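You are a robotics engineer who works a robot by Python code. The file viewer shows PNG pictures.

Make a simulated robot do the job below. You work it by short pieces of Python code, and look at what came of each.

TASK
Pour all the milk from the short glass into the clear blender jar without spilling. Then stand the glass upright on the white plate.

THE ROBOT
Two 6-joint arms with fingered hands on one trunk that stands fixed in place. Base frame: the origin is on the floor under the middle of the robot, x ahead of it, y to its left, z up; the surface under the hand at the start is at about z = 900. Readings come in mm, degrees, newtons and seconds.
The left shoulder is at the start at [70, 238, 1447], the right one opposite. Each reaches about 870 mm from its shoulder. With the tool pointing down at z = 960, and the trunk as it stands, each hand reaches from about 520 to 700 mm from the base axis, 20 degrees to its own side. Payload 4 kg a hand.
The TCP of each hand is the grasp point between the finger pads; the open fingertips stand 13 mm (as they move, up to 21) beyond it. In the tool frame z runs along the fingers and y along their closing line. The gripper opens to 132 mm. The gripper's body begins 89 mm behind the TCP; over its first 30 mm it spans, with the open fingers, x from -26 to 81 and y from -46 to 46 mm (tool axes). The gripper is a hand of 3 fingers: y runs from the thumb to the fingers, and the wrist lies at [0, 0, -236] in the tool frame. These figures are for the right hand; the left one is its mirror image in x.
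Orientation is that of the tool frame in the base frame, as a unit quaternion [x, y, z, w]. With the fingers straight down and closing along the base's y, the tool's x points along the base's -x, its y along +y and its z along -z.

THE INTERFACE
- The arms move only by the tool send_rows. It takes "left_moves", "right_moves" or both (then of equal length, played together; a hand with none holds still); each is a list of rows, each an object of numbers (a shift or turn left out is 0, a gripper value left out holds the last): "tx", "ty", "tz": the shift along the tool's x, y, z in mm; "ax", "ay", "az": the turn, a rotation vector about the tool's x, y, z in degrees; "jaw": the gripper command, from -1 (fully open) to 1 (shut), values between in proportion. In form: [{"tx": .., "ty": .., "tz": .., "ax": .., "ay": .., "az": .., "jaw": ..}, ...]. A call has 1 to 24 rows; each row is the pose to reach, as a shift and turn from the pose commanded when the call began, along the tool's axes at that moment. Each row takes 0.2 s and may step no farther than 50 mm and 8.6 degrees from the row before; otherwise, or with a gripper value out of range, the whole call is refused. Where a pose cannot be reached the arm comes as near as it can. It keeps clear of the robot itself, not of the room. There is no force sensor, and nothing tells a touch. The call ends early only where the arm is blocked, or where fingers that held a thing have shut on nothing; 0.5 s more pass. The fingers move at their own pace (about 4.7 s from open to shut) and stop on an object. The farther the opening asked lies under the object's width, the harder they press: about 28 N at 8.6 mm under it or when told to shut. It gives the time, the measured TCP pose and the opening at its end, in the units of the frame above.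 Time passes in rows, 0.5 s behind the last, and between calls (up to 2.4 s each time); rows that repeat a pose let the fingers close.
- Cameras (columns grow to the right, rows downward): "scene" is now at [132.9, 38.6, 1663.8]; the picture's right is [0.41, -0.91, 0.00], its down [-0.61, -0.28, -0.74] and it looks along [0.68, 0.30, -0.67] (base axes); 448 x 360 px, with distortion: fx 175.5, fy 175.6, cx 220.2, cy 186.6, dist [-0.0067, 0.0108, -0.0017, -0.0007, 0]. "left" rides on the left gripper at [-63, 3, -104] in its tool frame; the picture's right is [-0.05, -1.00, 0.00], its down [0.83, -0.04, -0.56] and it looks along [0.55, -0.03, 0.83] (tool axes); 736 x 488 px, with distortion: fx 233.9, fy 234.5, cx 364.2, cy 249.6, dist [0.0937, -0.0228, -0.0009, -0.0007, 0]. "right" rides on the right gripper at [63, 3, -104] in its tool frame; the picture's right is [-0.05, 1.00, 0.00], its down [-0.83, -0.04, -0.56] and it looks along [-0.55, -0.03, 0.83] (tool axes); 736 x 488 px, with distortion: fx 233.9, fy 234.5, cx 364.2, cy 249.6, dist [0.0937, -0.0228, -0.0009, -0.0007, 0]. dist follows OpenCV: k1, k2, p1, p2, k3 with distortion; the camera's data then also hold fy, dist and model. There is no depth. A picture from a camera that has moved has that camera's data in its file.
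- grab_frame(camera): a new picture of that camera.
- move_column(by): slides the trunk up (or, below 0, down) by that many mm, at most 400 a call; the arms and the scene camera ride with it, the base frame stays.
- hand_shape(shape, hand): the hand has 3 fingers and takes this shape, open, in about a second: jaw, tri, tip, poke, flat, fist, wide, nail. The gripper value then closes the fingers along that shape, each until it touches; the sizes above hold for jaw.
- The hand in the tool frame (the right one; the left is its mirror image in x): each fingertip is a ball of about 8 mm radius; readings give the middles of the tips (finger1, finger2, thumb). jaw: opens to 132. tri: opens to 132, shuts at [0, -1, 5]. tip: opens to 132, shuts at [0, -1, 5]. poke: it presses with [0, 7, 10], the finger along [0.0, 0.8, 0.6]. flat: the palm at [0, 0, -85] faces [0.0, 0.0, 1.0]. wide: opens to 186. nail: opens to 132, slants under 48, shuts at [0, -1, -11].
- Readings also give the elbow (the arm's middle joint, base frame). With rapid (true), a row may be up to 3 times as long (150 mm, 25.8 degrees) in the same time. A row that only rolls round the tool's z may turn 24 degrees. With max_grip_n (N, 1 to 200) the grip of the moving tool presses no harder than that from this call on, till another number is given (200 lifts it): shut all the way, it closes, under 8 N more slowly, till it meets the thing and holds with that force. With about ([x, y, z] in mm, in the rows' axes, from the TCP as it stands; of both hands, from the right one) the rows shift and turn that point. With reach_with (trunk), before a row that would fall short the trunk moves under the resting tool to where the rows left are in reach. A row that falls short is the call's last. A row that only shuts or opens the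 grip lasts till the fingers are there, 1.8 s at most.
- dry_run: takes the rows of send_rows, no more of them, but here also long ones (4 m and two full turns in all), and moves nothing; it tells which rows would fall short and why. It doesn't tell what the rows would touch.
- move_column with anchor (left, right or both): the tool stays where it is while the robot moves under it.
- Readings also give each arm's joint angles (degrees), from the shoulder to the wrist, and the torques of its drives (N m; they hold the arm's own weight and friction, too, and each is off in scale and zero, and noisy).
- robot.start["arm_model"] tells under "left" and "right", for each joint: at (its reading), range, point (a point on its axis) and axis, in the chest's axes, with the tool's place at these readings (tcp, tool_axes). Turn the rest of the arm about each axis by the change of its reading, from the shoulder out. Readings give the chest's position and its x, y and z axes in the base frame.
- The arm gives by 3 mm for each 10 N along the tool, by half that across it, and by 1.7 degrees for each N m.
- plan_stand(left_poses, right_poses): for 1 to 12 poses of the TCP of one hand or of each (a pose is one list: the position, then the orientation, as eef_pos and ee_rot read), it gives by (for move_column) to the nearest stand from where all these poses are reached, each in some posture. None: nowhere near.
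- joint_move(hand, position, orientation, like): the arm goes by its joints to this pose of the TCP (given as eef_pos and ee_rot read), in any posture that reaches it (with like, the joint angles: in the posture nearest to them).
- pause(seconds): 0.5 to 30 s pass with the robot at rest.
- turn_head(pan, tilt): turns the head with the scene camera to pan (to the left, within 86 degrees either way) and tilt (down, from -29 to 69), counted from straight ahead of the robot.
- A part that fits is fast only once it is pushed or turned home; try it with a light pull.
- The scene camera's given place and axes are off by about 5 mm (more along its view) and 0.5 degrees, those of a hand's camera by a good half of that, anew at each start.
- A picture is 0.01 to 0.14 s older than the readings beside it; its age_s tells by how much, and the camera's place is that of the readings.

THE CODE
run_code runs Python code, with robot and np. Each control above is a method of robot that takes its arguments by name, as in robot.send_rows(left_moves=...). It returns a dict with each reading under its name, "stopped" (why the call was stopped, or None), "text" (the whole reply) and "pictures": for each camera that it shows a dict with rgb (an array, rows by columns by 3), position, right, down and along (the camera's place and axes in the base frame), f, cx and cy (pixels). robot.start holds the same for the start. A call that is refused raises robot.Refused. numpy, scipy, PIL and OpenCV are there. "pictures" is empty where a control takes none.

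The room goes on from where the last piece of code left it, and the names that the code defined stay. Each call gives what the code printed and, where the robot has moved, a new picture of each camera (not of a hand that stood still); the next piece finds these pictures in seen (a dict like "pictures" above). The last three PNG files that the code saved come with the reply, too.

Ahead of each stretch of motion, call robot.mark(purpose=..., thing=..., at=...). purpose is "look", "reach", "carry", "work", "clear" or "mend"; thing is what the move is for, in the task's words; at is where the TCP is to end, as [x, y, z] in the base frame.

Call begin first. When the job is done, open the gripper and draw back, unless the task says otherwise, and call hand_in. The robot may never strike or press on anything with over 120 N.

Request:
begin()

```text
The code runs in /workdir/runs/start0.
clock: 0.0
left_eef_pos: [368.8, 507.5, 1396.5]
left_ee_rot: [0.0, 1.0, 0.001, 0.0]
left_gripper_width: 131.8
left_shape: jaw
left_fingertips: [[-12.3, 74.6, 5.0], [11.4, 73.6, 4.5], [0.8, -74.9, 3.8]]
left_joint angles: [21.5, 104.2, 0.0, 103.8, 108.8, -107.5, 103.9]
left_joint torques: [7.42, 13.4, -0.1, -1.91, 0.08, -0.1, -0.07]
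left_elbow: [69.6, 550.2, 1534.0]
right_eef_pos: [643.3, 18.0, 1354.0]
right_ee_rot: [0.001, 1.0, -0.001, -0.001]
right_gripper_width: 132.1
right_shape: jaw
right_fingertips: [[11.7, 74.1, 4.7], [-11.5, 74.0, 5.0], [-0.1, -74.4, 3.2]]
right_joint angles: [98.4, -23.5, 0.0, 10.8, 3.5, -108.4, -65.6]
right_joint torques: [20.08, -0.9, -0.68, 4.8, 0.21, -0.29, -0.03]
right_elbow: [357.3, -110.7, 1519.5]
trunk travel left (down, up): [-893.0, 47.0]
chest position: [3.3, 2.4, 1446.6]
chest axes: [[1.0, -0.0002, -0.0026], [0.0002, 1.0, -0.0018], [0.0026, 0.0018, 1.0]]
head pan, tilt: [24.3, 42.0]
at 0 s; pictures: scene, right, left
```

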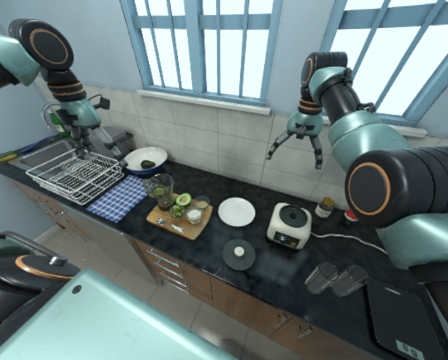

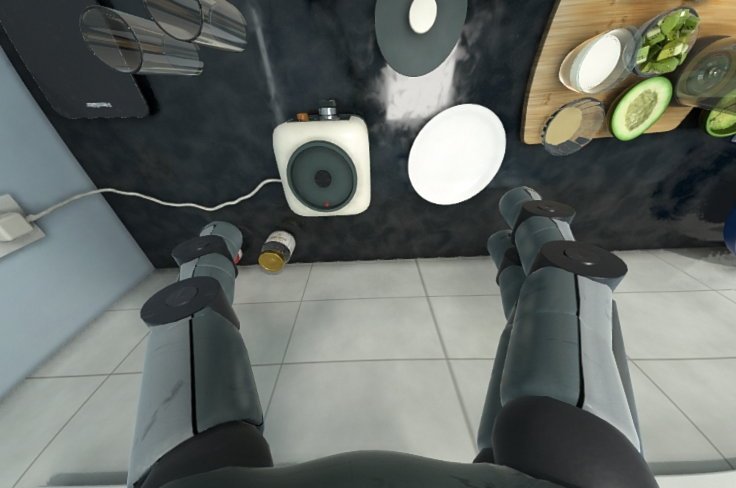

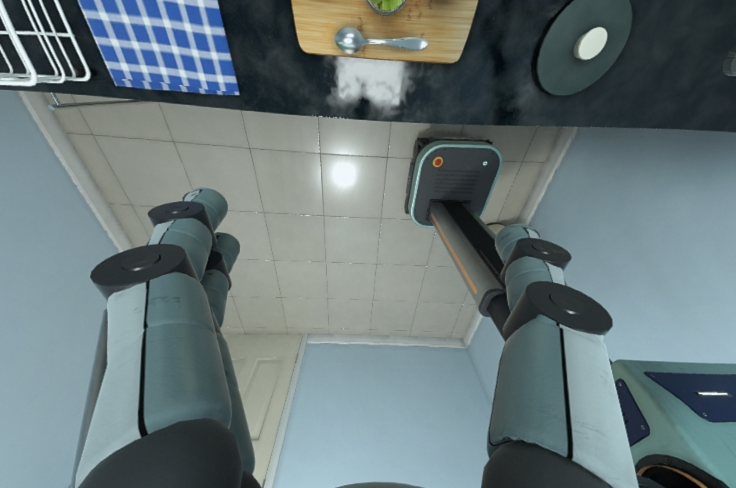

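```python
from PIL import Image
import cv2, json
S=robot.start
print(S.keys())
for k,p in S['pictures'].items():
    print(k,{a:b for a,b in p.items() if a!='rgb'})
print(json.dumps(S['arm_model']))
def crop(p,box,s,name):
    im=Image.fromarray(p['rgb'] if isinstance(p,dict) else p).crop(box)
    im=im.resize((im.width*s,im.height*s),Image.BICUBIC); im.save(name)
crop(S['pictures']['scene'],(120,150,280,280),7,'a.png')
crop(S['pictures']['right'],(500,0,736,180),5,'b.png')
```

```text
dict_keys(['stopped', 'text', 'clock', 'left_eef_pos', 'left_ee_rot', 'left_gripper_width', 'left_shape', 'left_fingertips', 'left_joint angles', 'left_joint torques', 'left_elbow', 'right_eef_pos', 'right_ee_rot', 'right_gripper_width', 'right_shape', 'right_fingertips', 'right_joint angles', 'right_joint torques', 'right_elbow', 'trunk travel left (down, up)', 'chest position', 'chest axes', 'head pan, tilt', 'pictures', 'arm_model'])
scene {'position': array([ 132.9,   38.6, 1663.8]), 'right': array([ 4.120e-01, -9.112e-01,  6.000e-04]), 'down': array([-0.6118, -0.2771, -0.7409]), 'along': array([ 0.6752,  0.3049, -0.6716]), 'f': 175.5, 'cx': 220.2, 'cy': 186.6, 'fy': 175.6, 'dist': array([-0.0067,  0.0108, -0.0017, -0.0007,  0.    ]), 'model': 'radial', 'age_s': 0.035}
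right {'position': array([ 579.4,   20.6, 1456.6]), 'right': array([ 5.300e-02,  9.986e-01, -7.000e-04]), 'down': array([ 0.8306, -0.0437,  0.5552]), 'along': array([ 0.5544, -0.0299, -0.8317]), 'f': 233.9, 'cx': 364.2, 'cy': 249.6, 'fy': 234.5, 'dist': array([ 0.0937, -0.0228, -0.0009, -0.0007,  0.    ]), 'model': 'radial', 'age_s': 0.034}
left {'position': array([ 430.6,  510.5, 1501.9]), 'right': array([ 0.0524, -0.9986, -0.0021]), 'down': array([-0.83  , -0.0447,  0.5559]), 'along': array([-0.5552, -0.0274, -0.8312]), 'f': 233.9, 'cx': 364.2, 'cy': 249.6, 'fy': 234.5, 'dist': array([ 0.0937, -0.0228, -0.0009, -0.0007,  0.    ]), 'model': 'radial', 'age_s': 0.037}
{"left": {"at": [21.52, 104.24, 0.0, 103.76, 108.82, -107.47, 103.94], "range": [[-66.0, 170.0], [-23.0, 147.0], [0.0, 0.0], [2.0, 144.0], [-164.0, 164.0], [-115.0, 115.0], [-172.0, 172.0]], "point": [[66.2, 165.2, 0.9], [66.2, 235.0, 1.0], [57.5, 328.2, 23.2], [64.9, 545.5, 86.0], [162.1, 550.3, 126.0], [360.4, 500.8, 191.2], [360.7, 501.0, 136.2]], "axis": [[0.0, -1.0, -0.0018], [0.9293, -0.0007, 0.3693], [0.0, 0.0, 0.0], [0.358, 0.2477, -0.9003], [-0.9242, 0.2311, -0.3039], [-0.2412, -0.9705, -0.0046], [-0.0049, -0.0035, 1.0]], "slides": [false, false, false, false, false, false, false], "tcp": [361.6, 501.6, -45.2], "tool_axes": [[-1.0, 0.0004, -0.0049], [0.0003, 1.0, 0.0035], [0.0049, 0.0035, -1.0]]}, "right": {"at": [98.42, -23.46, 0.0, 10.8, 3.53, -108.43, -65.62], "range": [[-66.0, 170.0], [-23.0, 147.0], [0.0, 0.0], [2.0, 144.0], [-164.0, 164.0], [-115.0, 115.0], [-172.0, 172.0]], "point": [[66.2, -170.5, 0.3], [66.2, -240.3, 0.2], [153.4, -202.1, 13.4], [352.5, -112.9, 73.8], [449.1, -71.2, 77.9], [634.2, 12.6, 146.5], [634.4, 12.7, 91.5]], "axis": [[0.0, -1.0, -0.0018], [0.149, 0.0018, -0.9888], [0.0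, 0.0, 0.0], [0.3937, -0.9174, 0.0576], [0.8631, 0.3905, 0.3202], [0.4124, -0.911, -0.0008], [0.0037, 0.0025, -1.0]], "slides": [false, false, false, false, false, false, false], "tcp": [635.1, 13.2, -89.8], "tool_axes": [[-1.0, 0.0003, -0.0037], [0.0003, 1.0, 0.0025], [0.0037, 0.0025, -1.0]]}}
at 0 s; pictures: a.png, b.png
```

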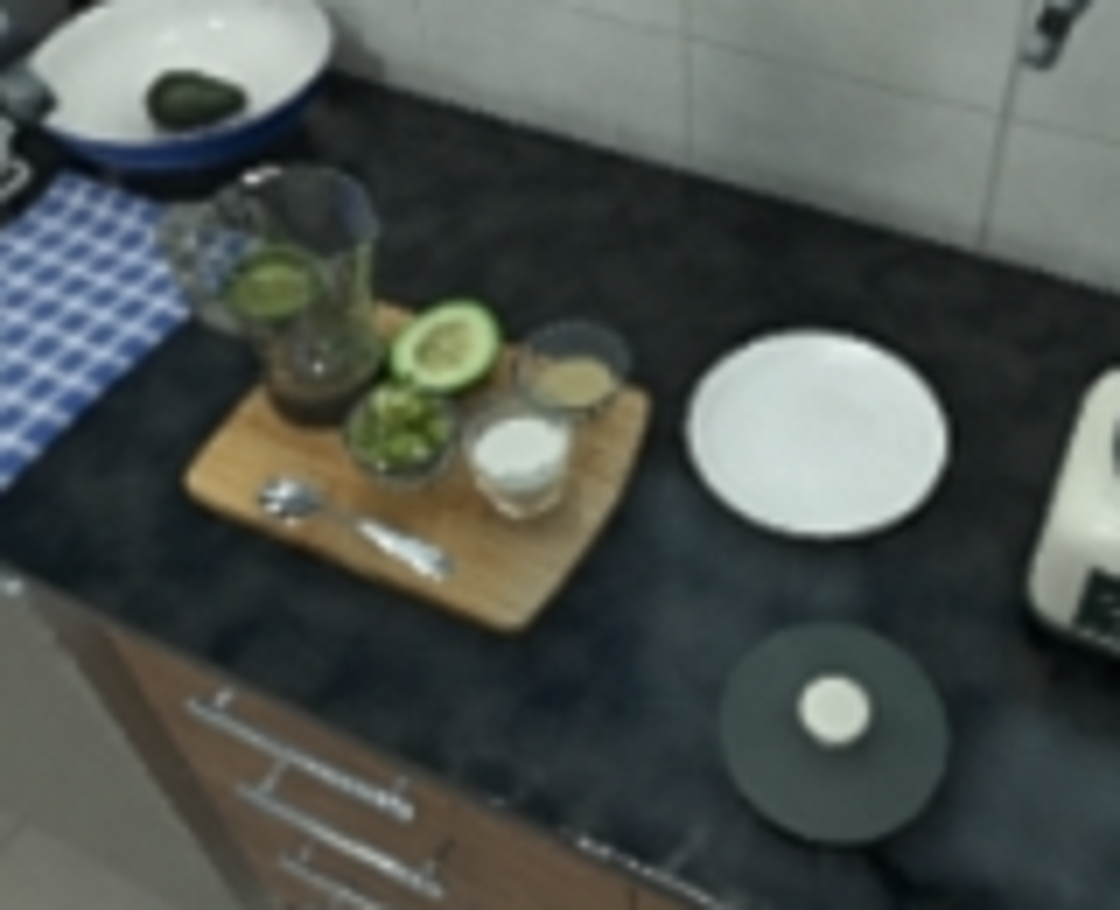

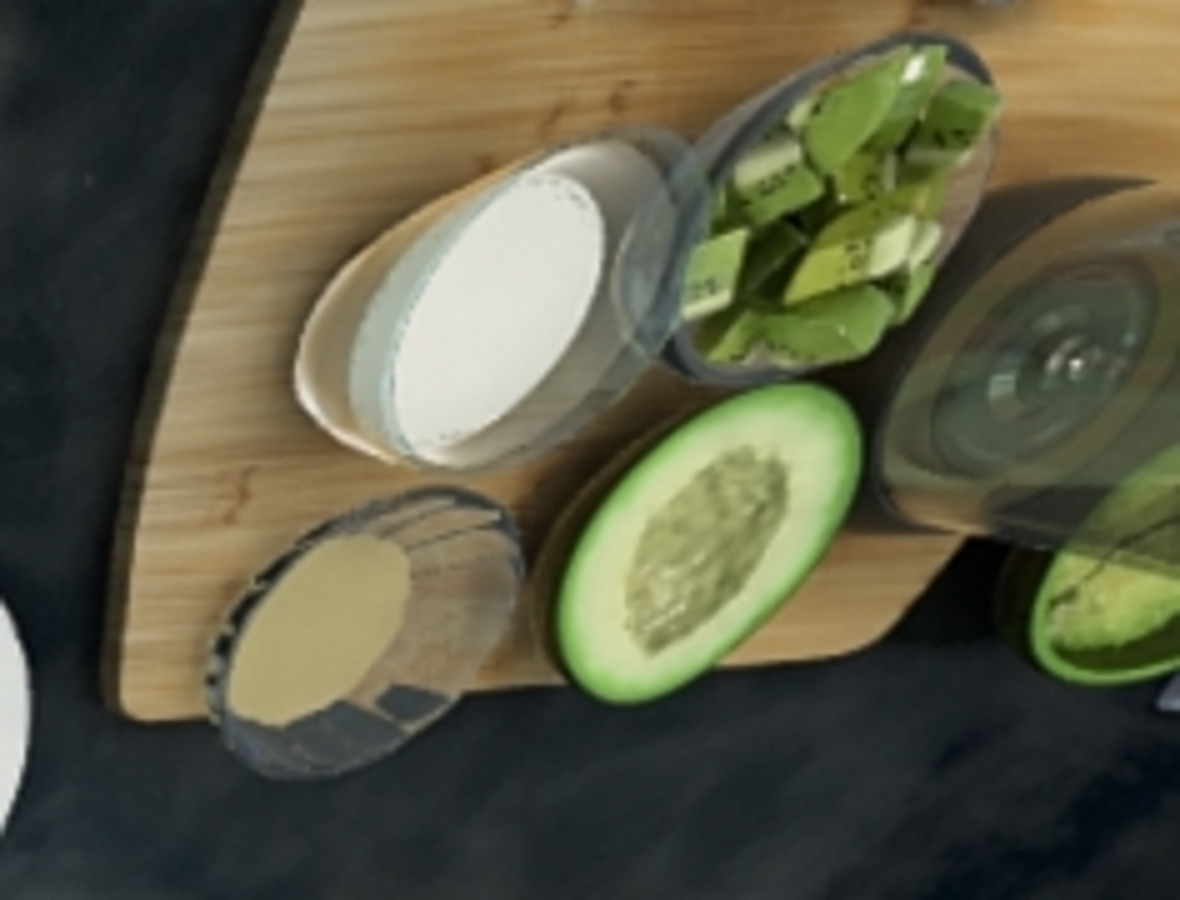

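```python
from scipy.spatial.transform import Rotation as Rot
from scipy.optimize import least_squares
np.set_printoptions(precision=1,suppress=True,linewidth=160)
def Kd(p): return np.array([[p['f'],0,p['cx']],[0,p['fy'],p['cy']],[0,0,1.]]),np.array(p['dist'],float)
def Rc(p): return np.array([p['right'],p['down'],p['along']],float)
def ray(p,u,v):
    K,d=Kd(p)
    x=cv2.undistortPointsIter(np.array([[[u,v]]],float),K,d,None,None,(3,100,1e-9))[0,0]
    r=Rc(p).T@np.array([x[0],x[1],1]); return r/np.linalg.norm(r)
def onz(p,u,v,z):
    r=ray(p,u,v); o=np.array(p['position']); return o+r*(z-o[2])/r[2]
def proj(p,X):
    K,d=Kd(p); X=np.atleast_2d(X).astype(float)
    Xc=(X-np.array(p['position']))@Rc(p).T
    return cv2.projectPoints(Xc,np.zeros(3),np.zeros(3),K,d)[0][:,0]
def tri(*obs):
    A=np.zeros((3,3));b=np.zeros(3)
    for p,u,v in obs:
        r=ray(p,u,v);M=np.eye(3)-np.outer(r,r);A+=M;b+=M@np.array(p['position'])
    X=np.linalg.solve(A,b)
    return X,[np.linalg.norm(np.cross(X-np.array(p['position']),ray(p,u,v))) for p,u,v in obs]
P0=S['pictures']; sc,rc,lc=P0['scene'],P0['right'],P0['left']
def sa(x,y): return (sc,120+(x+.5)/7-.5,150+(y+.5)/7-.5)
def rb(x,y): return (rc,500+(x+.5)/5-.5,(y+.5)/5-.5)
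print('milk',tri(sa(520,450),rb(497,312)))
print('honey',tri(sa(572,383),rb(320,630)))
print('avoc',tri(sa(446,345),rb(708,548)))
print('blade',tri(sa(318,356),rb(1075,365)))
print('board corner',tri(sa(648,395),rb(125,715)))
print('knob',tri(sa(835,709),(rc,423,14),(lc,592,43)))
print('plate',tri(sa(817,432),(rc,457,154)))
print('board fr',tri(sa(515,628),(lc,460,61)))
print('board fl',tri(sa(187,482),(lc,302,52)))
print('spoon',tri(sa(287,500),(lc,348,40)))
crop(lc,(270,0,500,130),5,'a.png')
crop(sc,(135,165,215,230),14,'b.png')
```

```text
milk (array([577.8, 378.4, 984. ]), [np.float64(4.30793282234915), np.float64(4.30793282234917)])
honey (array([665.3, 385.3, 958.6]), [np.float64(7.373725791976111), np.float64(7.3737257919760655)])
avoc (array([648. , 486.7, 974.6]), [np.float64(5.831460372907168), np.float64(5.831460372907266)])
blade (array([603.1, 576.3, 968.6]), [np.float64(3.889399119286959), np.float64(3.8893991192870034)])
board corner (array([690.5, 333.9, 944.7]), [np.float64(6.181574826119822), np.float64(6.181574826119663)])
knob (array([503.1, 118.7, 943.5]), [np.float64(6.593700952733364), np.float64(6.414472352779101), np.float64(5.196271768216129)])
plate (array([694.8, 198.7, 966.1]), [np.float64(3.844385858943252), np.float64(3.8443858589431064)])
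board fr (array([477.8, 335.8, 934. ]), [np.float64(4.246860497711464), np.float64(4.246860497711603)])
board fl (array([479.1, 621. , 934.8]), [np.float64(8.455920114078557), np.float64(8.455920114078562)])
spoon (array([497.5, 540.3, 936.1]), [np.float64(5.6599050713831565), np.float64(5.659905071383027)])
at 0 s; pictures: a.png, b.png
```

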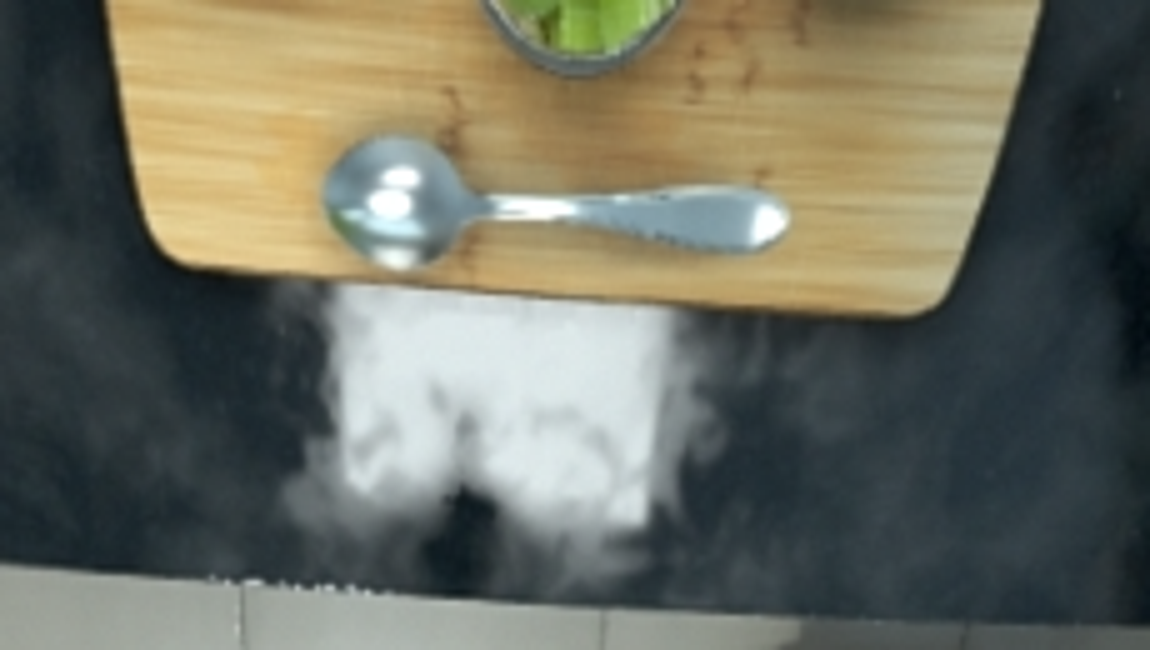

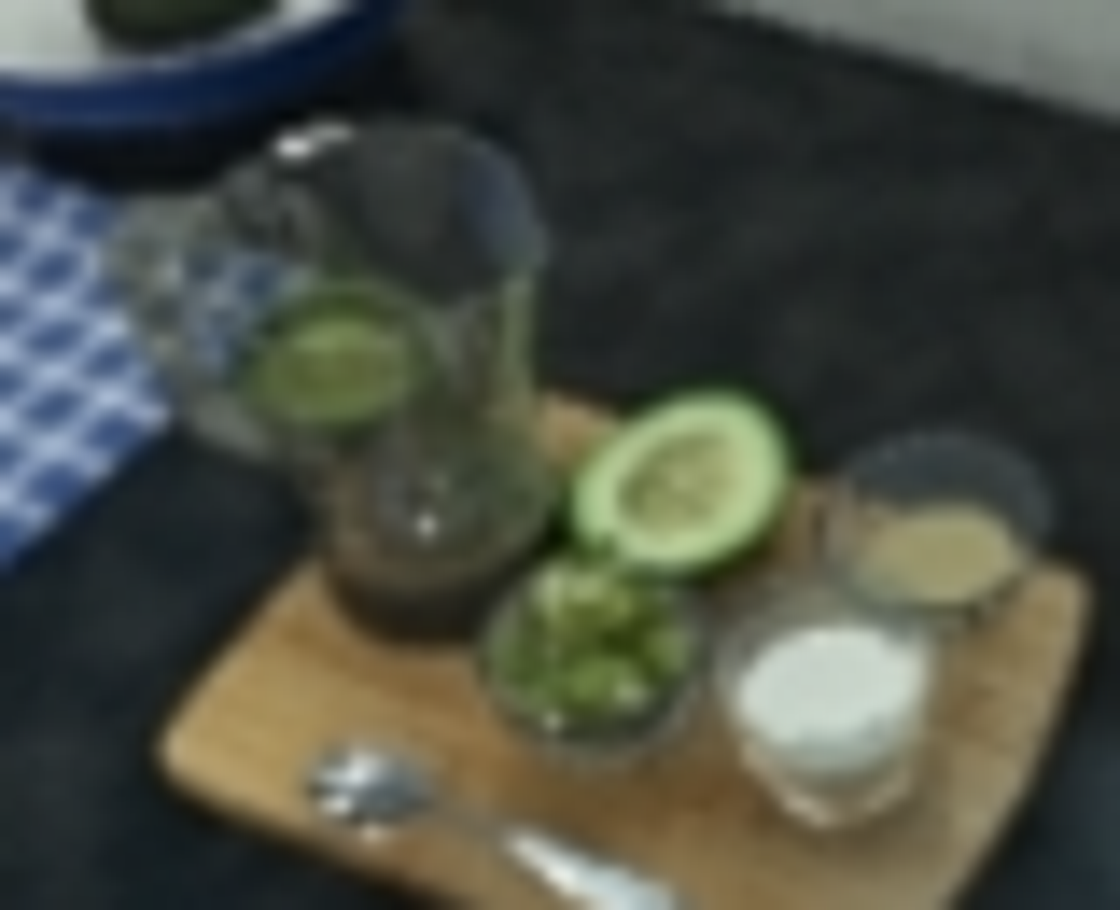

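```python
AM=S['arm_model']['left']
def fk(q,chest=None,full=False):
    cp=np.array(S['chest position'] if chest is None else chest); CA=np.array(S['chest axes']).T
    R=np.eye(3);t=np.zeros(3);pts=[]
    for i in range(7):
        a=np.array(AM['axis'][i]);p=np.array(AM['point'][i])
        pts.append(cp+CA@(R@p+t))
        if np.linalg.norm(a)<.5: continue
        Ri=Rot.from_rotvec(a/np.linalg.norm(a)*np.radians(q[i]-AM['at'][i])).as_matrix()
        t=R@(p-Ri@p)+t; R=R@Ri
    P=cp+CA@(R@np.array(AM['tcp'])+t); Rt=CA@R@np.array(AM['tool_axes']).T
    return (P,Rt,pts) if full else (P,Rt)
idx=[0,1,3,4,5,6]
lo=np.array([AM['range'][i][0] for i in idx]);hi=np.array([AM['range'][i][1] for i in idx])
def ik(P,R,q0,chest=None):
    def f(x):
        q=np.zeros(7);q[idx]=x;p,r=fk(q,chest)
        return np.r_[p-P,200*Rot.from_matrix(r@R.T).as_rotvec()]
    s=least_squares(f,np.clip(np.array(q0)[idx],lo+1e-3,hi-1e-3),bounds=(lo,hi))
    q=np.zeros(7);q[idx]=s.x;return q,np.linalg.norm(s.fun)
def Rtool(yaw,pitch):
    R0=np.array([[0,0,1],[0,1,0],[-1,0,0.]])
    return Rot.from_euler('ZY',[yaw,pitch],degrees=True).as_matrix()@R0
q0=np.array(S['left_joint angles'])
print(fk(q0))
for yaw in (15,30,45):
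  for pitch in (10,25):
    q=q0.copy()
    for s in np.linspace(0,1,15):
        P=(1-s)*np.array(S['left_eef_pos'])+s*np.array([582,388,975]);q,e=ik(P,Rtool(yaw*s,90+(pitch-90)*s),q)
        if e>1: print('  fail',s,e,q)
    print(yaw,pitch,q,round(e,1),'elbow',fk(q,full=True)[2][3])
def circ(c,r,n=90):
    a=np.linspace(0,2*np.pi,n);return np.c_[c[0]+r*np.cos(a),c[1]+r*np.sin(a),np.full(n,c[2])]
def fitc(obs,z):
    X=np.array([onz(p,u,v,z)[:2] for p,u,v in obs]);s=least_squares(lambda x:np.linalg.norm(X-x[:2],axis=1)-x[2],[*X.mean(0),40]);return s.x,np.abs(s.fun).max()
for z in (960,975): print('milk',z,fitc([rb(545,175),rb(603,235),rb(560,350),rb(490,420),rb(430,452),rb(392,390),rb(425,280),rb(480,210)],z))
for z in (995,1010): print('rim',z,fitc([rb(650,127),rb(708,190),rb(670,320),rb(560,440),rb(470,470)],z))
for z in (915,930): print('bot',z,fitc([rb(295,380),rb(310,320),rb(350,260),rb(320,425)],z))
for z in (955,970): print('kiwi',z,fitc([rb(930,33),rb(1000,120),rb(955,255),rb(740,385),rb(665,350),rb(640,270),rb(690,150),rb(800,72)],z))
for z in (955,970): print('honey',z,fitc([rb(450,485),rb(525,560),rb(470,690),rb(300,778),rb(208,690),rb(270,570)],z))
for z in (905,920): print('plate',z,fitc([(rc,472,103.5),(rc,506,135),(rc,490,182),(rc,442,204.5),(rc,408,168),(rc,425,125)],z), fitc([sa(686,425),sa(810,328),sa(948,440),sa(825,537),sa(725,505),sa(905,362)],z))
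```

```text
(array([ 364.8,  503.7, 1399.2]), array([[-1.,  0.,  0.],
       [ 0.,  1.,  0.],
       [-0.,  0., -1.]]))
  fail 0.07142857142857142 7.838515685357829 [  27.5   90.     0.   106.7   96.6 -112.6  109. ]
  fail 0.14285714285714285 20.165881551316037 [  22.4   90.     0.   109.4   93.7 -104.8  111.9]
  fail 0.21428571428571427 30.159098084000053 [ 16.9  90.    0.  112.6  89.6 -96.7 115.7]
  fail 0.2857142857142857 37.39344200637993 [ 10.7  90.    0.  116.1  83.8 -88.1 120.8]
  fail 0.3571428571428571 41.20728715241064 [  3.7  90.    0.  120.   75.6 -79.  127.7]
  fail 0.42857142857142855 40.56878437789084 [ -4.7  89.9   0.  123.7  63.7 -69.5 137.1]
  fail 0.5 33.99814102949865 [-14.7  89.9   0.  126.5  47.2 -59.8 149.5]
  fail 0.5714285714285714 19.874269290339907 [-25.4  89.9   0.  126.9  27.  -50.3 164.5]
  fail 1.0 16.478555579610926 [ -7.3  13.7   0.   84.9 -65.5 -13.6 172. ]
15 10 [ -7.3  13.7   0.   84.9 -65.5 -13.6 172. ] 16.5 elbow [  59.7  313.6 1134.4]
  fail 0.07142857142857142 5.158301276402429 [  27.4   90.     0.   106.5   96.8 -112.9  108.9]
  fail 0.14285714285714285 14.765376456501338 [  22.2   90.     0.   109.    94.2 -105.5  111.6]
  fail 0.21428571428571427 22.12657070276573 [ 16.7  90.    0.  111.7  90.8 -97.7 114.9]
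  fail 0.2857142857142857 26.997981335197434 [ 10.9  90.    0.  114.6  86.1 -89.5 119. ]
  fail 0.3571428571428571 29.001643403203623 [  4.5  90.    0.  117.5  79.8 -80.8 124.2]
  fail 0.42857142857142855 27.561818829131422 [ -2.7  90.    0.  120.4  71.3 -71.7 130.8]
  fail 0.5 21.850513915328314 [-10.7  89.9   0.  122.6  60.2 -62.1 139.2]
  fail 0.5714285714285714 10.826517882555327 [-19.4  89.9   0.  123.7  46.3 -52.4 149.7]
15 25 [ -6.5  15.8   0.   90.3 -20.1 -23.8 130. ] 0.0 elbow [  64.5  324.9 1137.2]
  fail 0.07142857142857142 7.774062327192674 [  27.5   90.     0.   106.7   96.5 -112.6  110.1]
  fail 0.14285714285714285 19.831707509392103 [  22.4   90.     0.   109.8   93.4 -104.9  114.3]
  fail 0.21428571428571427 29.20973714076918 [ 16.8  90.    0.  113.4  88.8 -96.9 119.6]
  fail 0.2857142857142857 35.29870080091633 [ 10.6  90.    0.  117.5  82.1 -88.6 126.4]
  fail 0.3571428571428571 37.218267169276835 [  3.3  90.    0.  121.9  72.5 -80.1 135.2]
  fail 0.42857142857142855 33.780739930336914 [ -5.5  89.9   0.  126.1  59.3 -71.6 146.4]
  fail 0.5 23.691503733310302 [-15.6  89.9   0.  128.8  42.4 -63.4 159.4]
  fail 0.5714285714285714 6.173631757822557 [-25.2  88.9   0.  129.   24.4 -56.1 172. ]
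  fail 1.0 19.41557100767336 [ -3.8   5.5   0.   83.8 -71.5 -28.9 172. ]
30 10 [ -3.8   5.5   0.   83.8 -71.5 -28.9 172. ] 19.4 elbow [  78.2  268.2 1126.7]
  fail 0.07142857142857142 5.1064312466224875 [  27.4   90.     0.   106.6   96.7 -112.9  110. ]
  fail 0.14285714285714285 14.499666457823926 [  22.2   90.     0.   109.2   94.  -105.6  113.9]
  fail 0.21428571428571427 21.384674588804813 [ 16.7  90.    0.  112.3  90.1 -97.9 118.5]
  fail 0.2857142857142857 25.395751469356266 [ 10.8  90.    0.  115.6  84.7 -89.9 124.2]
  fail 0.3571428571428571 26.018387801801186 [  4.2  90.    0.  119.1  77.5 -81.6 131.2]
  fail 0.42857142857142855 22.563481817936047 [ -3.1  90.    0.  122.4  67.8 -73.2 139.6]
  fail 0.5 14.216122395655304 [-11.3  89.9   0.  124.9  55.7 -64.7 149.6]
30 25 [ -2.8   7.    0.   88.5 -44.2 -35.4 149. ] 0.0 elbow [  84.1  276.3 1127.8]
  fail 0.07142857142857142 7.704455371053482 [  27.5   90.     0.   106.8   96.5 -112.6  111.2]
  fail 0.14285714285714285 19.454127179304216 [  22.4   90.     0.   110.1   93.  -105.   116.6]
  fail 0.21428571428571427 28.107557299503636 [ 16.8  90.    0.  114.1  87.9 -97.2 123.4]
  fail 0.2857142857142857 32.837416909225915 [ 10.4  90.    0.  118.7  80.5 -89.2 131.8]
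  fail 0.3571428571428571 32.55448702981787 [  2.8  90.    0.  123.6  69.9 -81.3 142.3]
  fail 0.42857142857142855 26.035540013179435 [ -6.2  89.9   0.  127.9  55.9 -73.7 154.5]
  fail 0.5 12.369402286940668 [-16.1  89.9   0.  130.4  39.6 -66.7 167.6]
  fail 1.0 27.346604946486416 [  1.9  -0.9   0.   79.7 -75.8 -43.9 172. ]
45 10 [  1.9  -0.9   0.   79.7 -75.8 -43.9 172. ] 27.3 elbow [ 110.1  232.2 1127.7]
  fail 0.07142857142857142 5.05040492118442 [  27.4   90.     0.   106.6   96.7 -112.9  111.1]
  fail 0.14285714285714285 14.199299621676504 [  22.2   90.     0.   109.5   93.7 -105.6  116.2]
  fail 0.21428571428571427 20.521828062596686 [ 16.7  90.    0.  112.9  89.4 -98.1 122.2]
  fail 0.2857142857142857 23.503015805677258 [ 10.7  90.    0.  116.6  83.5 -90.3 129.4]
  fail 0.3571428571428571 22.483195486448352 [  4.   90.    0.  120.5  75.4 -82.5 137.9]
  fail 0.42857142857142855 16.701550726577732 [ -3.5  89.9   0.  124.   65.  -74.7 147.8]
  fail 0.5 5.464509219735744 [-11.8  89.9   0.  126.6  52.5 -67.2 158.6]
45 25 [  3.4  -0.1   0.   82.2 -60.  -47.9 162.1] 0.0 elbow [ 118.2  236.7 1128.8]
milk 960 (array([577.5, 390.5,  29.9]), np.float64(4.641218306241594))
milk 975 (array([577.5, 379.3,  29. ]), np.float64(4.501028456928509))
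rim 995 (array([576.7, 377.5,  39. ]), np.float64(0.7961180916073971))
rim 1010 (array([576.8, 365.9,  37.8]), np.float64(0.7702477030904689))
bot 915 (array([577.1, 391.9,  29.2]), np.float64(0.24557176902506583))
bot 930 (array([577.2, 381.6,  28.3]), np.float64(0.23877048269109835))
kiwi 955 (array([559.1, 480.7,  45.6]), np.float64(5.515726185982778))
kiwi 970 (array([559.7, 467. ,  44.2]), np.float64(5.350782219539795))
honey 955 (array([668.3, 395.3,  48. ]), np.float64(1.8150530672611112))
honey 970 (array([665.6, 384.1,  46.6]), np.float64(1.7607751617451086))
plate 905 (array([720.9, 214.6, 103. ]), np.float64(0.17436850372699553)) (array([752.6, 220.7, 106.3]), np.float64(2.58888973807548))
plate 920 (array([717. , 209.3, 100.2]), np.float64(0.16962679291778215)) (array([740.4, 217.1, 104.2]), np.float64(2.537712415296525))
at 0 s; pictures: none, as the robot has not moved
```

```python
rng=np.random.default_rng(0)
def allik(P,R,chest=None,n=40):
    out=[]
    for i in range(n):
        q=np.zeros(7);q[idx]=rng.uniform(lo,hi);q,e=ik(np.array(P,float),R,q,chest)
        if e<.5 and not any(np.abs(q-o).max()<2 for o in out): out.append(q)
    return out
for name,P,R in [('grasp',[580,388,965],Rtool(40,20)),('lift',[590,420,1160],Rtool(40,20)),('jar sup',[640,545,1160],Rtool(40,20)),('jar pro',[570,630,1160],Rtool(45,20)),('plate',[722,212,955],Rtool(0,20)),('plate',[722,212,955],Rtool(-15,20)),('start',S['left_eef_pos'],Rtool(0,90)),('look',[480,400,1200],Rtool(35,45))]:
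    print(name)
    for q in allik(P,R): print('   ',q,'elbow',fk(q,full=True)[2][3])
```

```text
grasp
    [  0.7   1.1   0.   79.9 111.2  39.8  -9.5] elbow [ 103.5  243.6 1126.9]
    [  0.7   1.1   0.   79.8 -68.9 -39.8 170.6] elbow [ 103.5  243.6 1126.9]
lift
    [  4.1   9.8   0.  111.3 -36.8 -62.  135.4] elbow [ 121.8  291.9 1134.1]
    [  4.1   9.8   0.  111.3 143.3  62.1 -44.6] elbow [ 121.9  292.1 1134.1]
jar sup
    [ 12.4  29.8   0.   93.5 -20.3 -54.2 142.4] elbow [ 158.5  396.9 1181.9]
    [ 12.4  29.8   0.   93.5 159.8  54.2 -37.6] elbow [ 158.5  397.  1182. ]
jar pro
    [ -0.9  49.6   0.   97.4 -12.6 -55.2 160.1] elbow [  96.2  481.4 1238.7]
    [ -61.   130.4    0.    97.4    7.6  -59.  -114.6] elbow [ 265.8  481.5 1521.3]
plate
    [ 20.   -2.7   0.   53.1 -30.7  -3.5 118.6] elbow [ 207.   222.2 1156.3]
    [ 19.9  -2.7   0.   53.1 149.8   3.5 -61.9] elbow [ 207.   222.3 1156.3]
plate
    [ 21.9   3.4   0.   50.1  83.2 -16.4   4.4] elbow [ 216.8  256.3 1161.3]
start
    [ 19.6 105.4   0.  102.7 -70.7 105.8 -77.3] elbow [  69.2  546.3 1537.5]
    [  19.6  105.4    0.   102.7  109.3 -105.8  102.8] elbow [  69.2  546.4 1537.3]
look
    [ -35.1  143.9    0.   136.2 -144.5   54.5   53.8] elbow [ 242.9  426.1 1641.9]
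    [   2.5   36.     0.   136.2    6.  -102.7  138.4] elbow [ 110.8  425.8 1189.3]
    [ -35.   143.8    0.   136.2   35.5  -54.6 -126.3] elbow [ 242.7  426.6 1641.6]
at 0 s; pictures: none, as the robot has not moved
```

```python
qg,e=ik(np.array([580,388,965.]),Rtool(35,22),[0,5,0,85,-50,-38,155]);print(qg,e)
PL=np.array([505,370,1140.]);RL=Rtool(33,28)
qL,e=ik(PL,RL,qg);print(qL,e)
for s in np.linspace(0,1,11):
    P,R,pts=fk(q0+(qL-q0)*s,full=True);print(P,'z',R[:,2]*100,'el',pts[3],'wr',pts[5])
for yaw in (45,60,75):
    d=np.radians(yaw+90);P=np.array([608+65*np.cos(d),595+65*np.sin(d),1165])
    for roll in (0,40,120):
        q,e=ik(P,Rtool(yaw,22)@Rot.from_euler('z',roll,degrees=True).as_matrix(),[0,40,0,97,-20,-55,160-roll]);print(yaw,roll,q,round(e,1))
```

```text
[ -1.3   3.7   0.   83.4 -59.5 -36.1 162.5] 1.6707921449211497e-13
[-11.    7.5   0.  129.3 -28.2 -66.9 126.6] 2.6378636258455195e-13
[ 364.8  503.7 1399.2] z [   0.1    0.2 -100. ] el [  68.6  548.1 1531.2] wr [ 364.4  503.3 1635.6]
[ 403.1  511.  1338.1] z [  6.8   5.9 -99.6] el [  90.1  556.9 1480.5] wr [ 387.   497.  1573.5]
[ 438.1  507.7 1281. ] z [ 15.3  10.4 -98.3] el [ 106.   556.6 1427.1] wr [ 401.9  483.1 1513.3]
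[ 468.8  495.2 1230.5] z [ 25.2  13.8 -95.8] el [ 115.6  547.3 1373. ] wr [ 409.2  462.7 1456.9]
[ 494.5  475.6 1188.6] z [ 35.8  16.2 -91.9] el [ 118.9  529.1 1320.2] wr [ 409.7  437.3 1406. ]
[ 514.3  451.6 1156.8] z [ 46.5  18.4 -86.6] el [ 115.9  502.7 1270.7] wr [ 404.3  408.2 1361.6]
[ 527.5  426.7 1135.7] z [ 56.4  21.  -79.9] el [ 107.3  468.7 1226.4] wr [ 394.2  377.  1324.5]
[ 533.6  404.  1125. ] z [ 64.7  25.  -72. ] el [  93.9  428.2 1188.9] wr [ 380.5  344.9 1295.1]
[ 532.   386.1 1123.3] z [ 70.8  30.8 -63.5] el [  77.   382.2 1159.6] wr [ 364.5  313.4 1273.4]
[ 522.5  374.7 1129. ] z [ 74.1  38.6 -55. ] el [  57.9  332.2 1139.6] wr [ 347.3  283.5 1258.9]
[ 505.  370. 1140.] z [ 74.1  48.1 -46.9] el [  38.2  279.4 1129.4] wr [ 329.9  256.3 1250.9]
45 0 [ -2.8  54.5   0.   98.2  -7.  -55.8 161.4] 0.0
45 40 [ -2.8  54.5   0.   98.2  -7.  -55.8 121.4] 0.0
45 120 [ -2.8  54.5   0.   98.2  -7.  -55.8  41.4] 0.0
60 0 [  6.9  40.2   0.   97.3 -20.7 -72.3 158.1] 0.0
60 40 [  6.9  40.2   0.   97.3 -20.7 -72.3 118.1] 0.0
60 120 [  6.9  40.2   0.   97.3 -20.7 -72.3  38.1] 0.0
75 0 [ 16.7  28.    0.   90.8 -36.4 -83.6 158.4] 0.0
75 40 [ 16.7  28.    0.   90.8 -36.4 -83.6 118.4] 0.0
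75 120 [ 16.7  28.    0.   90.8 -36.4 -83.6  38.4] 0.0
at 0 s; pictures: none, as the robot has not moved
```

```python
PL=np.array([505,365,1165.]);RL=Rtool(33,30)
qL,e=ik(PL,RL,qg);print(qL,e)
robot.mark(purpose='reach',thing='short glass of milk',at=PL.tolist())
r=robot.joint_move(hand='left',position=PL.tolist(),orientation=Rot.from_matrix(RL).as_quat().tolist(),like=qL.tolist())
print(r['text'])
```

```text
[ -7.4   7.1   0.  132.5 -25.8 -74.4 122.4] 1.0352903447531747e-11
Traceback (most recent call last):
  File "code6", line 5, in <module>
    r=robot.joint_move(hand='left',position=PL.tolist(),orientation=Rot.from_matrix(RL).as_quat().tolist(),like=qL.tolist())
Refused: it found no way there; nothing moved
at 0 s; pictures: scene
```

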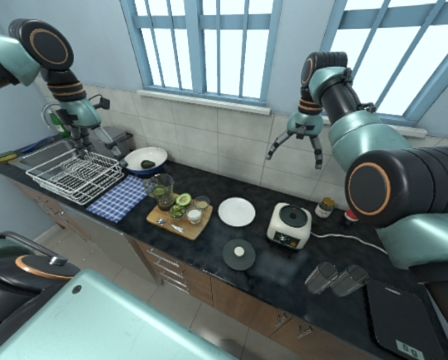

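```python
def pose(P,R): return [float(x) for x in P]+Rot.from_matrix(R).as_quat().tolist()
def Rz(a): return Rot.from_euler('z',a,degrees=True).as_matrix()
cmdP=np.array(S['left_eef_pos']);cmdR=Rot.from_quat(S['left_ee_rot']).as_matrix()
def row(P,R,jaw=None,P0=None,R0=None):
    P0=cmdP if P0 is None else P0;R0=cmdR if R0 is None else R0
    t=R0.T@(np.array(P)-P0);a=Rot.from_matrix(R0.T@R).as_rotvec(degrees=True)
    d=dict(zip(['tx','ty','tz','ax','ay','az'],map(float,np.r_[t,a])))
    if jaw is not None:d['jaw']=float(jaw)
    return d
print(min(fk(q0+(qL-q0)*s)[0][2] for s in np.linspace(0,1,21)))
for name,P,R in [('look',PL,RL),('look2',[520,400,1165],Rtool(25,35)),('pre',[510,340,1000],Rtool(35,22)),('grasp',[580,388,965],Rtool(35,22)),('grasp',[580,388,965],Rtool(20,25)),('lift',[580,388,1100],Rtool(35,22)),('pour',[555,630,1165],Rtool(55,22)@Rz(120)),('plate',[722,212,955],Rtool(5,22)),('plate',[722,212,955],Rtool(-10,22))]:
    print(name,robot.plan_stand(left_poses=[pose(P,R)])['text'])
    print('    ',robot.dry_run(left_moves=[row(P,R)])['text'])
```

```text
1143.274134146179
look by: 0.0
     left hand would fall short: row 1 (row 1: joint 5 at its end (1 is at the shoulder); short by 285.0 mm and 63.0 degrees; another posture of the arm reaches the last pose; with reach_with the robot looks for a place from which the rows are in reach)
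left fingertips at the last pose, as now bent (base frame): [[471.0, 430.0, 1175.0], [461.0, 424.0, 1154.0], [547.0, 302.0, 1165.0]]
look2 by: 0.0
     left hand would fall short: row 1 (row 1: joint 5 at its end (1 is at the shoulder); short by 275.0 mm and 55.0 degrees; another posture of the arm reaches the last pose; with reach_with the robot looks for a place from which the rows are in reach)
left fingertips at the last pose, as now bent (base frame): [[497.0, 469.0, 1174.0], [484.0, 464.0, 1154.0], [553.0, 331.0, 1165.0]]
pre by: 0.0
     left hand would fall short: row 1 (row 1: joint 5 at its end (1 is at the shoulder); short by 436.0 mm and 73.0 degrees; another posture of the arm reaches the last pose; with reach_with the robot looks for a place from which the rows are in reach)
left fingertips at the last pose, as now bent (base frame): [[473.0, 403.0, 1011.0], [466.0, 398.0, 989.0], [554.0, 278.0, 1001.0]]
grasp by: 0.0
     left hand would fall short: row 1 (row 1: joint 5 at its end (1 is at the shoulder); short by 470.0 mm and 72.0 degrees; another posture of the arm reaches the last pose; with reach_with the robot looks for a place from which the rows are in reach)
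left fingertips at the last pose, as now bent (base frame): [[543.0, 451.0, 976.0], [536.0, 446.0, 954.0], [624.0, 326.0, 966.0]]
grasp by: 0.0
     left hand would fall short: row 1 (row 1: joint 5 at its end (1 is at the shoulder); short by 470.0 mm and 65.0 degrees; another posture of the arm reaches the last pose; with reach_with the robot looks for a place from which the rows are in reach)
left fingertips at the last pose, as now bent (base frame): [[562.0, 458.0, 976.0], [552.0, 455.0, 954.0], [607.0, 316.0, 966.0]]
lift by: 0.0
     left hand would fall short: row 1 (row 1: joint 5 at its end (1 is at the shoulder); short by 359.0 mm and 71.0 degrees; another posture of the arm reaches the last pose; with reach_with the robot looks for a place from which the rows are in reach)
left fingertips at the last pose, as now bent (base frame): [[543.0, 451.0, 1111.0], [536.0, 446.0, 1089.0], [624.0, 326.0, 1101.0]]
pour by: 0.0
     every row is in reach
left fingertips at the last pose, as now bent (base frame): [[607.0, 622.0, 1219.0], [593.0, 638.0, 1230.0], [511.0, 632.0, 1105.0]]
plate by: -200.0
     every row is in reach
left fingertips at the last pose, as now bent (base frame): [[723.0, 284.0, 967.0], [714.0, 283.0, 945.0], [730.0, 135.0, 956.0]]
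plate by: -200.0
     left hand would fall short: row 1 (row 1: the arm can't take that pose from this posture; short by 563.0 mm and 61.0 degrees; another posture of the arm reaches the last pose; with reach_with the robot looks for a place from which the rows are in reach)
left fingertips at the last pose, as now bent (base frame): [[742.0, 281.0, 967.0], [733.0, 282.0, 945.0], [711.0, 135.0, 956.0]]
at 0 s; pictures: scene
```

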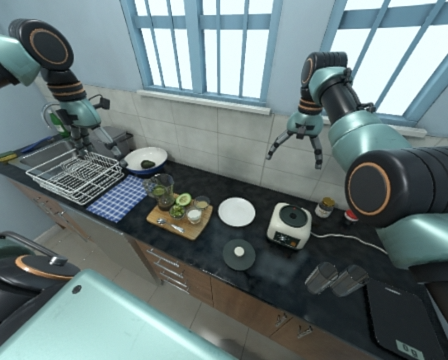

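```python
for PL,RL in [(np.array([515,375,1140.]),Rtool(28,30)),(np.array([520,390,1150.]),Rtool(22,35)),(np.array([510,380,1100.]),Rtool(25,30)),(np.array([510,400,1150.]),Rtool(12,40))]:
    qL,e=ik(PL,RL,qg)
    path=np.array([fk(q0+(qL-q0)*s)[0] for s in np.linspace(0,1,11)])
    print(PL,qL,round(e,1),path[4:9].round().tolist())
    robot.mark(purpose='reach',thing='short glass of milk',at=PL.tolist())
    try:
        r=robot.joint_move(hand='left',position=PL.tolist(),orientation=Rot.from_matrix(RL).as_quat().tolist(),like=qL.tolist())
        print(r['text']);cmdP,cmdR=PL.copy(),RL.copy();break
    except robot.Refused as ex: print('refused',ex)
```

```text
[ 515.  375. 1140.] [-10.2  16.6   0.  129.  -18.  -68.6 127.6] 0.0 [[486.0, 482.0, 1201.0], [506.0, 460.0, 1169.0], [520.0, 437.0, 1146.0], [529.0, 415.0, 1133.0], [531.0, 396.0, 1128.0]]
clock: 4.5
left_eef_pos: [514.7, 375.9, 1139.4]
left_ee_rot: [-0.208, 0.841, 0.12, 0.485]
left_gripper_width: 131.8
left_shape: jaw
left_fingertips: [[-12.3, 74.6, 5.0], [11.4, 73.6, 4.5], [0.8, -74.9, 3.8]]
left_joint angles: [-10.9, 16.8, 0.0, 129.9, -17.9, -68.7, 127.6]
left_joint torques: [6.5, 4.39, -0.06, 6.58, -0.44, 0.31, -0.05]
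left_elbow: [39.4, 328.7, 1141.9]
right_eef_pos: [640.1, 17.3, 1353.5]
right_ee_rot: [0.001, 1.0, -0.001, -0.001]
right_gripper_width: 132.1
right_shape: jaw
right_fingertips: [[11.7, 74.1, 4.7], [-11.5, 74.0, 5.0], [-0.1, -74.4, 3.2]]
right_joint angles: [98.4, -23.6, 0.0, 10.8, 3.5, -108.4, -65.5]
right_joint torques: [19.97, -0.45, -0.53, 4.38, 0.21, -0.27, -0.07]
right_elbow: [357.4, -112.1, 1520.2]
trunk travel left (down, up): [-893.0, 47.0]
chest position: [4.9, 1.9, 1447.0]
chest axes: [[1.0, 0.0, -0.0026], [0.0, 1.0, -0.0009], [0.0026, 0.0009, 1.0]]
head pan, tilt: [24.3, 42.0]
at 4 s; pictures: scene, left
```

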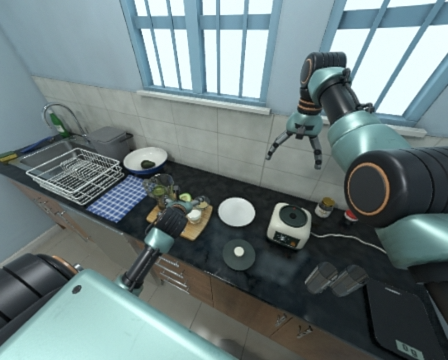

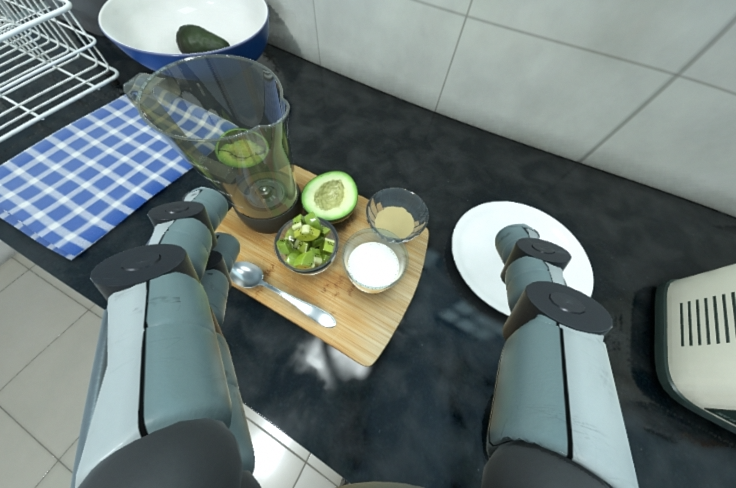

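```python
l1=seen['left'];s1=seen['scene']
print({a:b for a,b in l1.items() if a!='rgb'})
crop(l1,(265,160,445,310),6,'a.png')
crop(l1,(110,40,320,245),5,'b.png')
crop(l1,(440,190,610,330),6,'c.png')
```

```text
{'position': array([ 460.8,  349.5, 1246.6]), 'right': array([ 0.5, -0.9,  0. ]), 'down': array([-0.8, -0.5, -0.4]), 'along': array([ 0.4,  0.2, -0.9]), 'f': 233.9, 'cx': 364.2, 'cy': 249.6, 'fy': 234.5, 'dist': array([ 0.1, -0. , -0. , -0. ,  0. ]), 'model': 'radial', 'age_s': 0.044}
at 4 s; pictures: a.png, b.png, c.png
```

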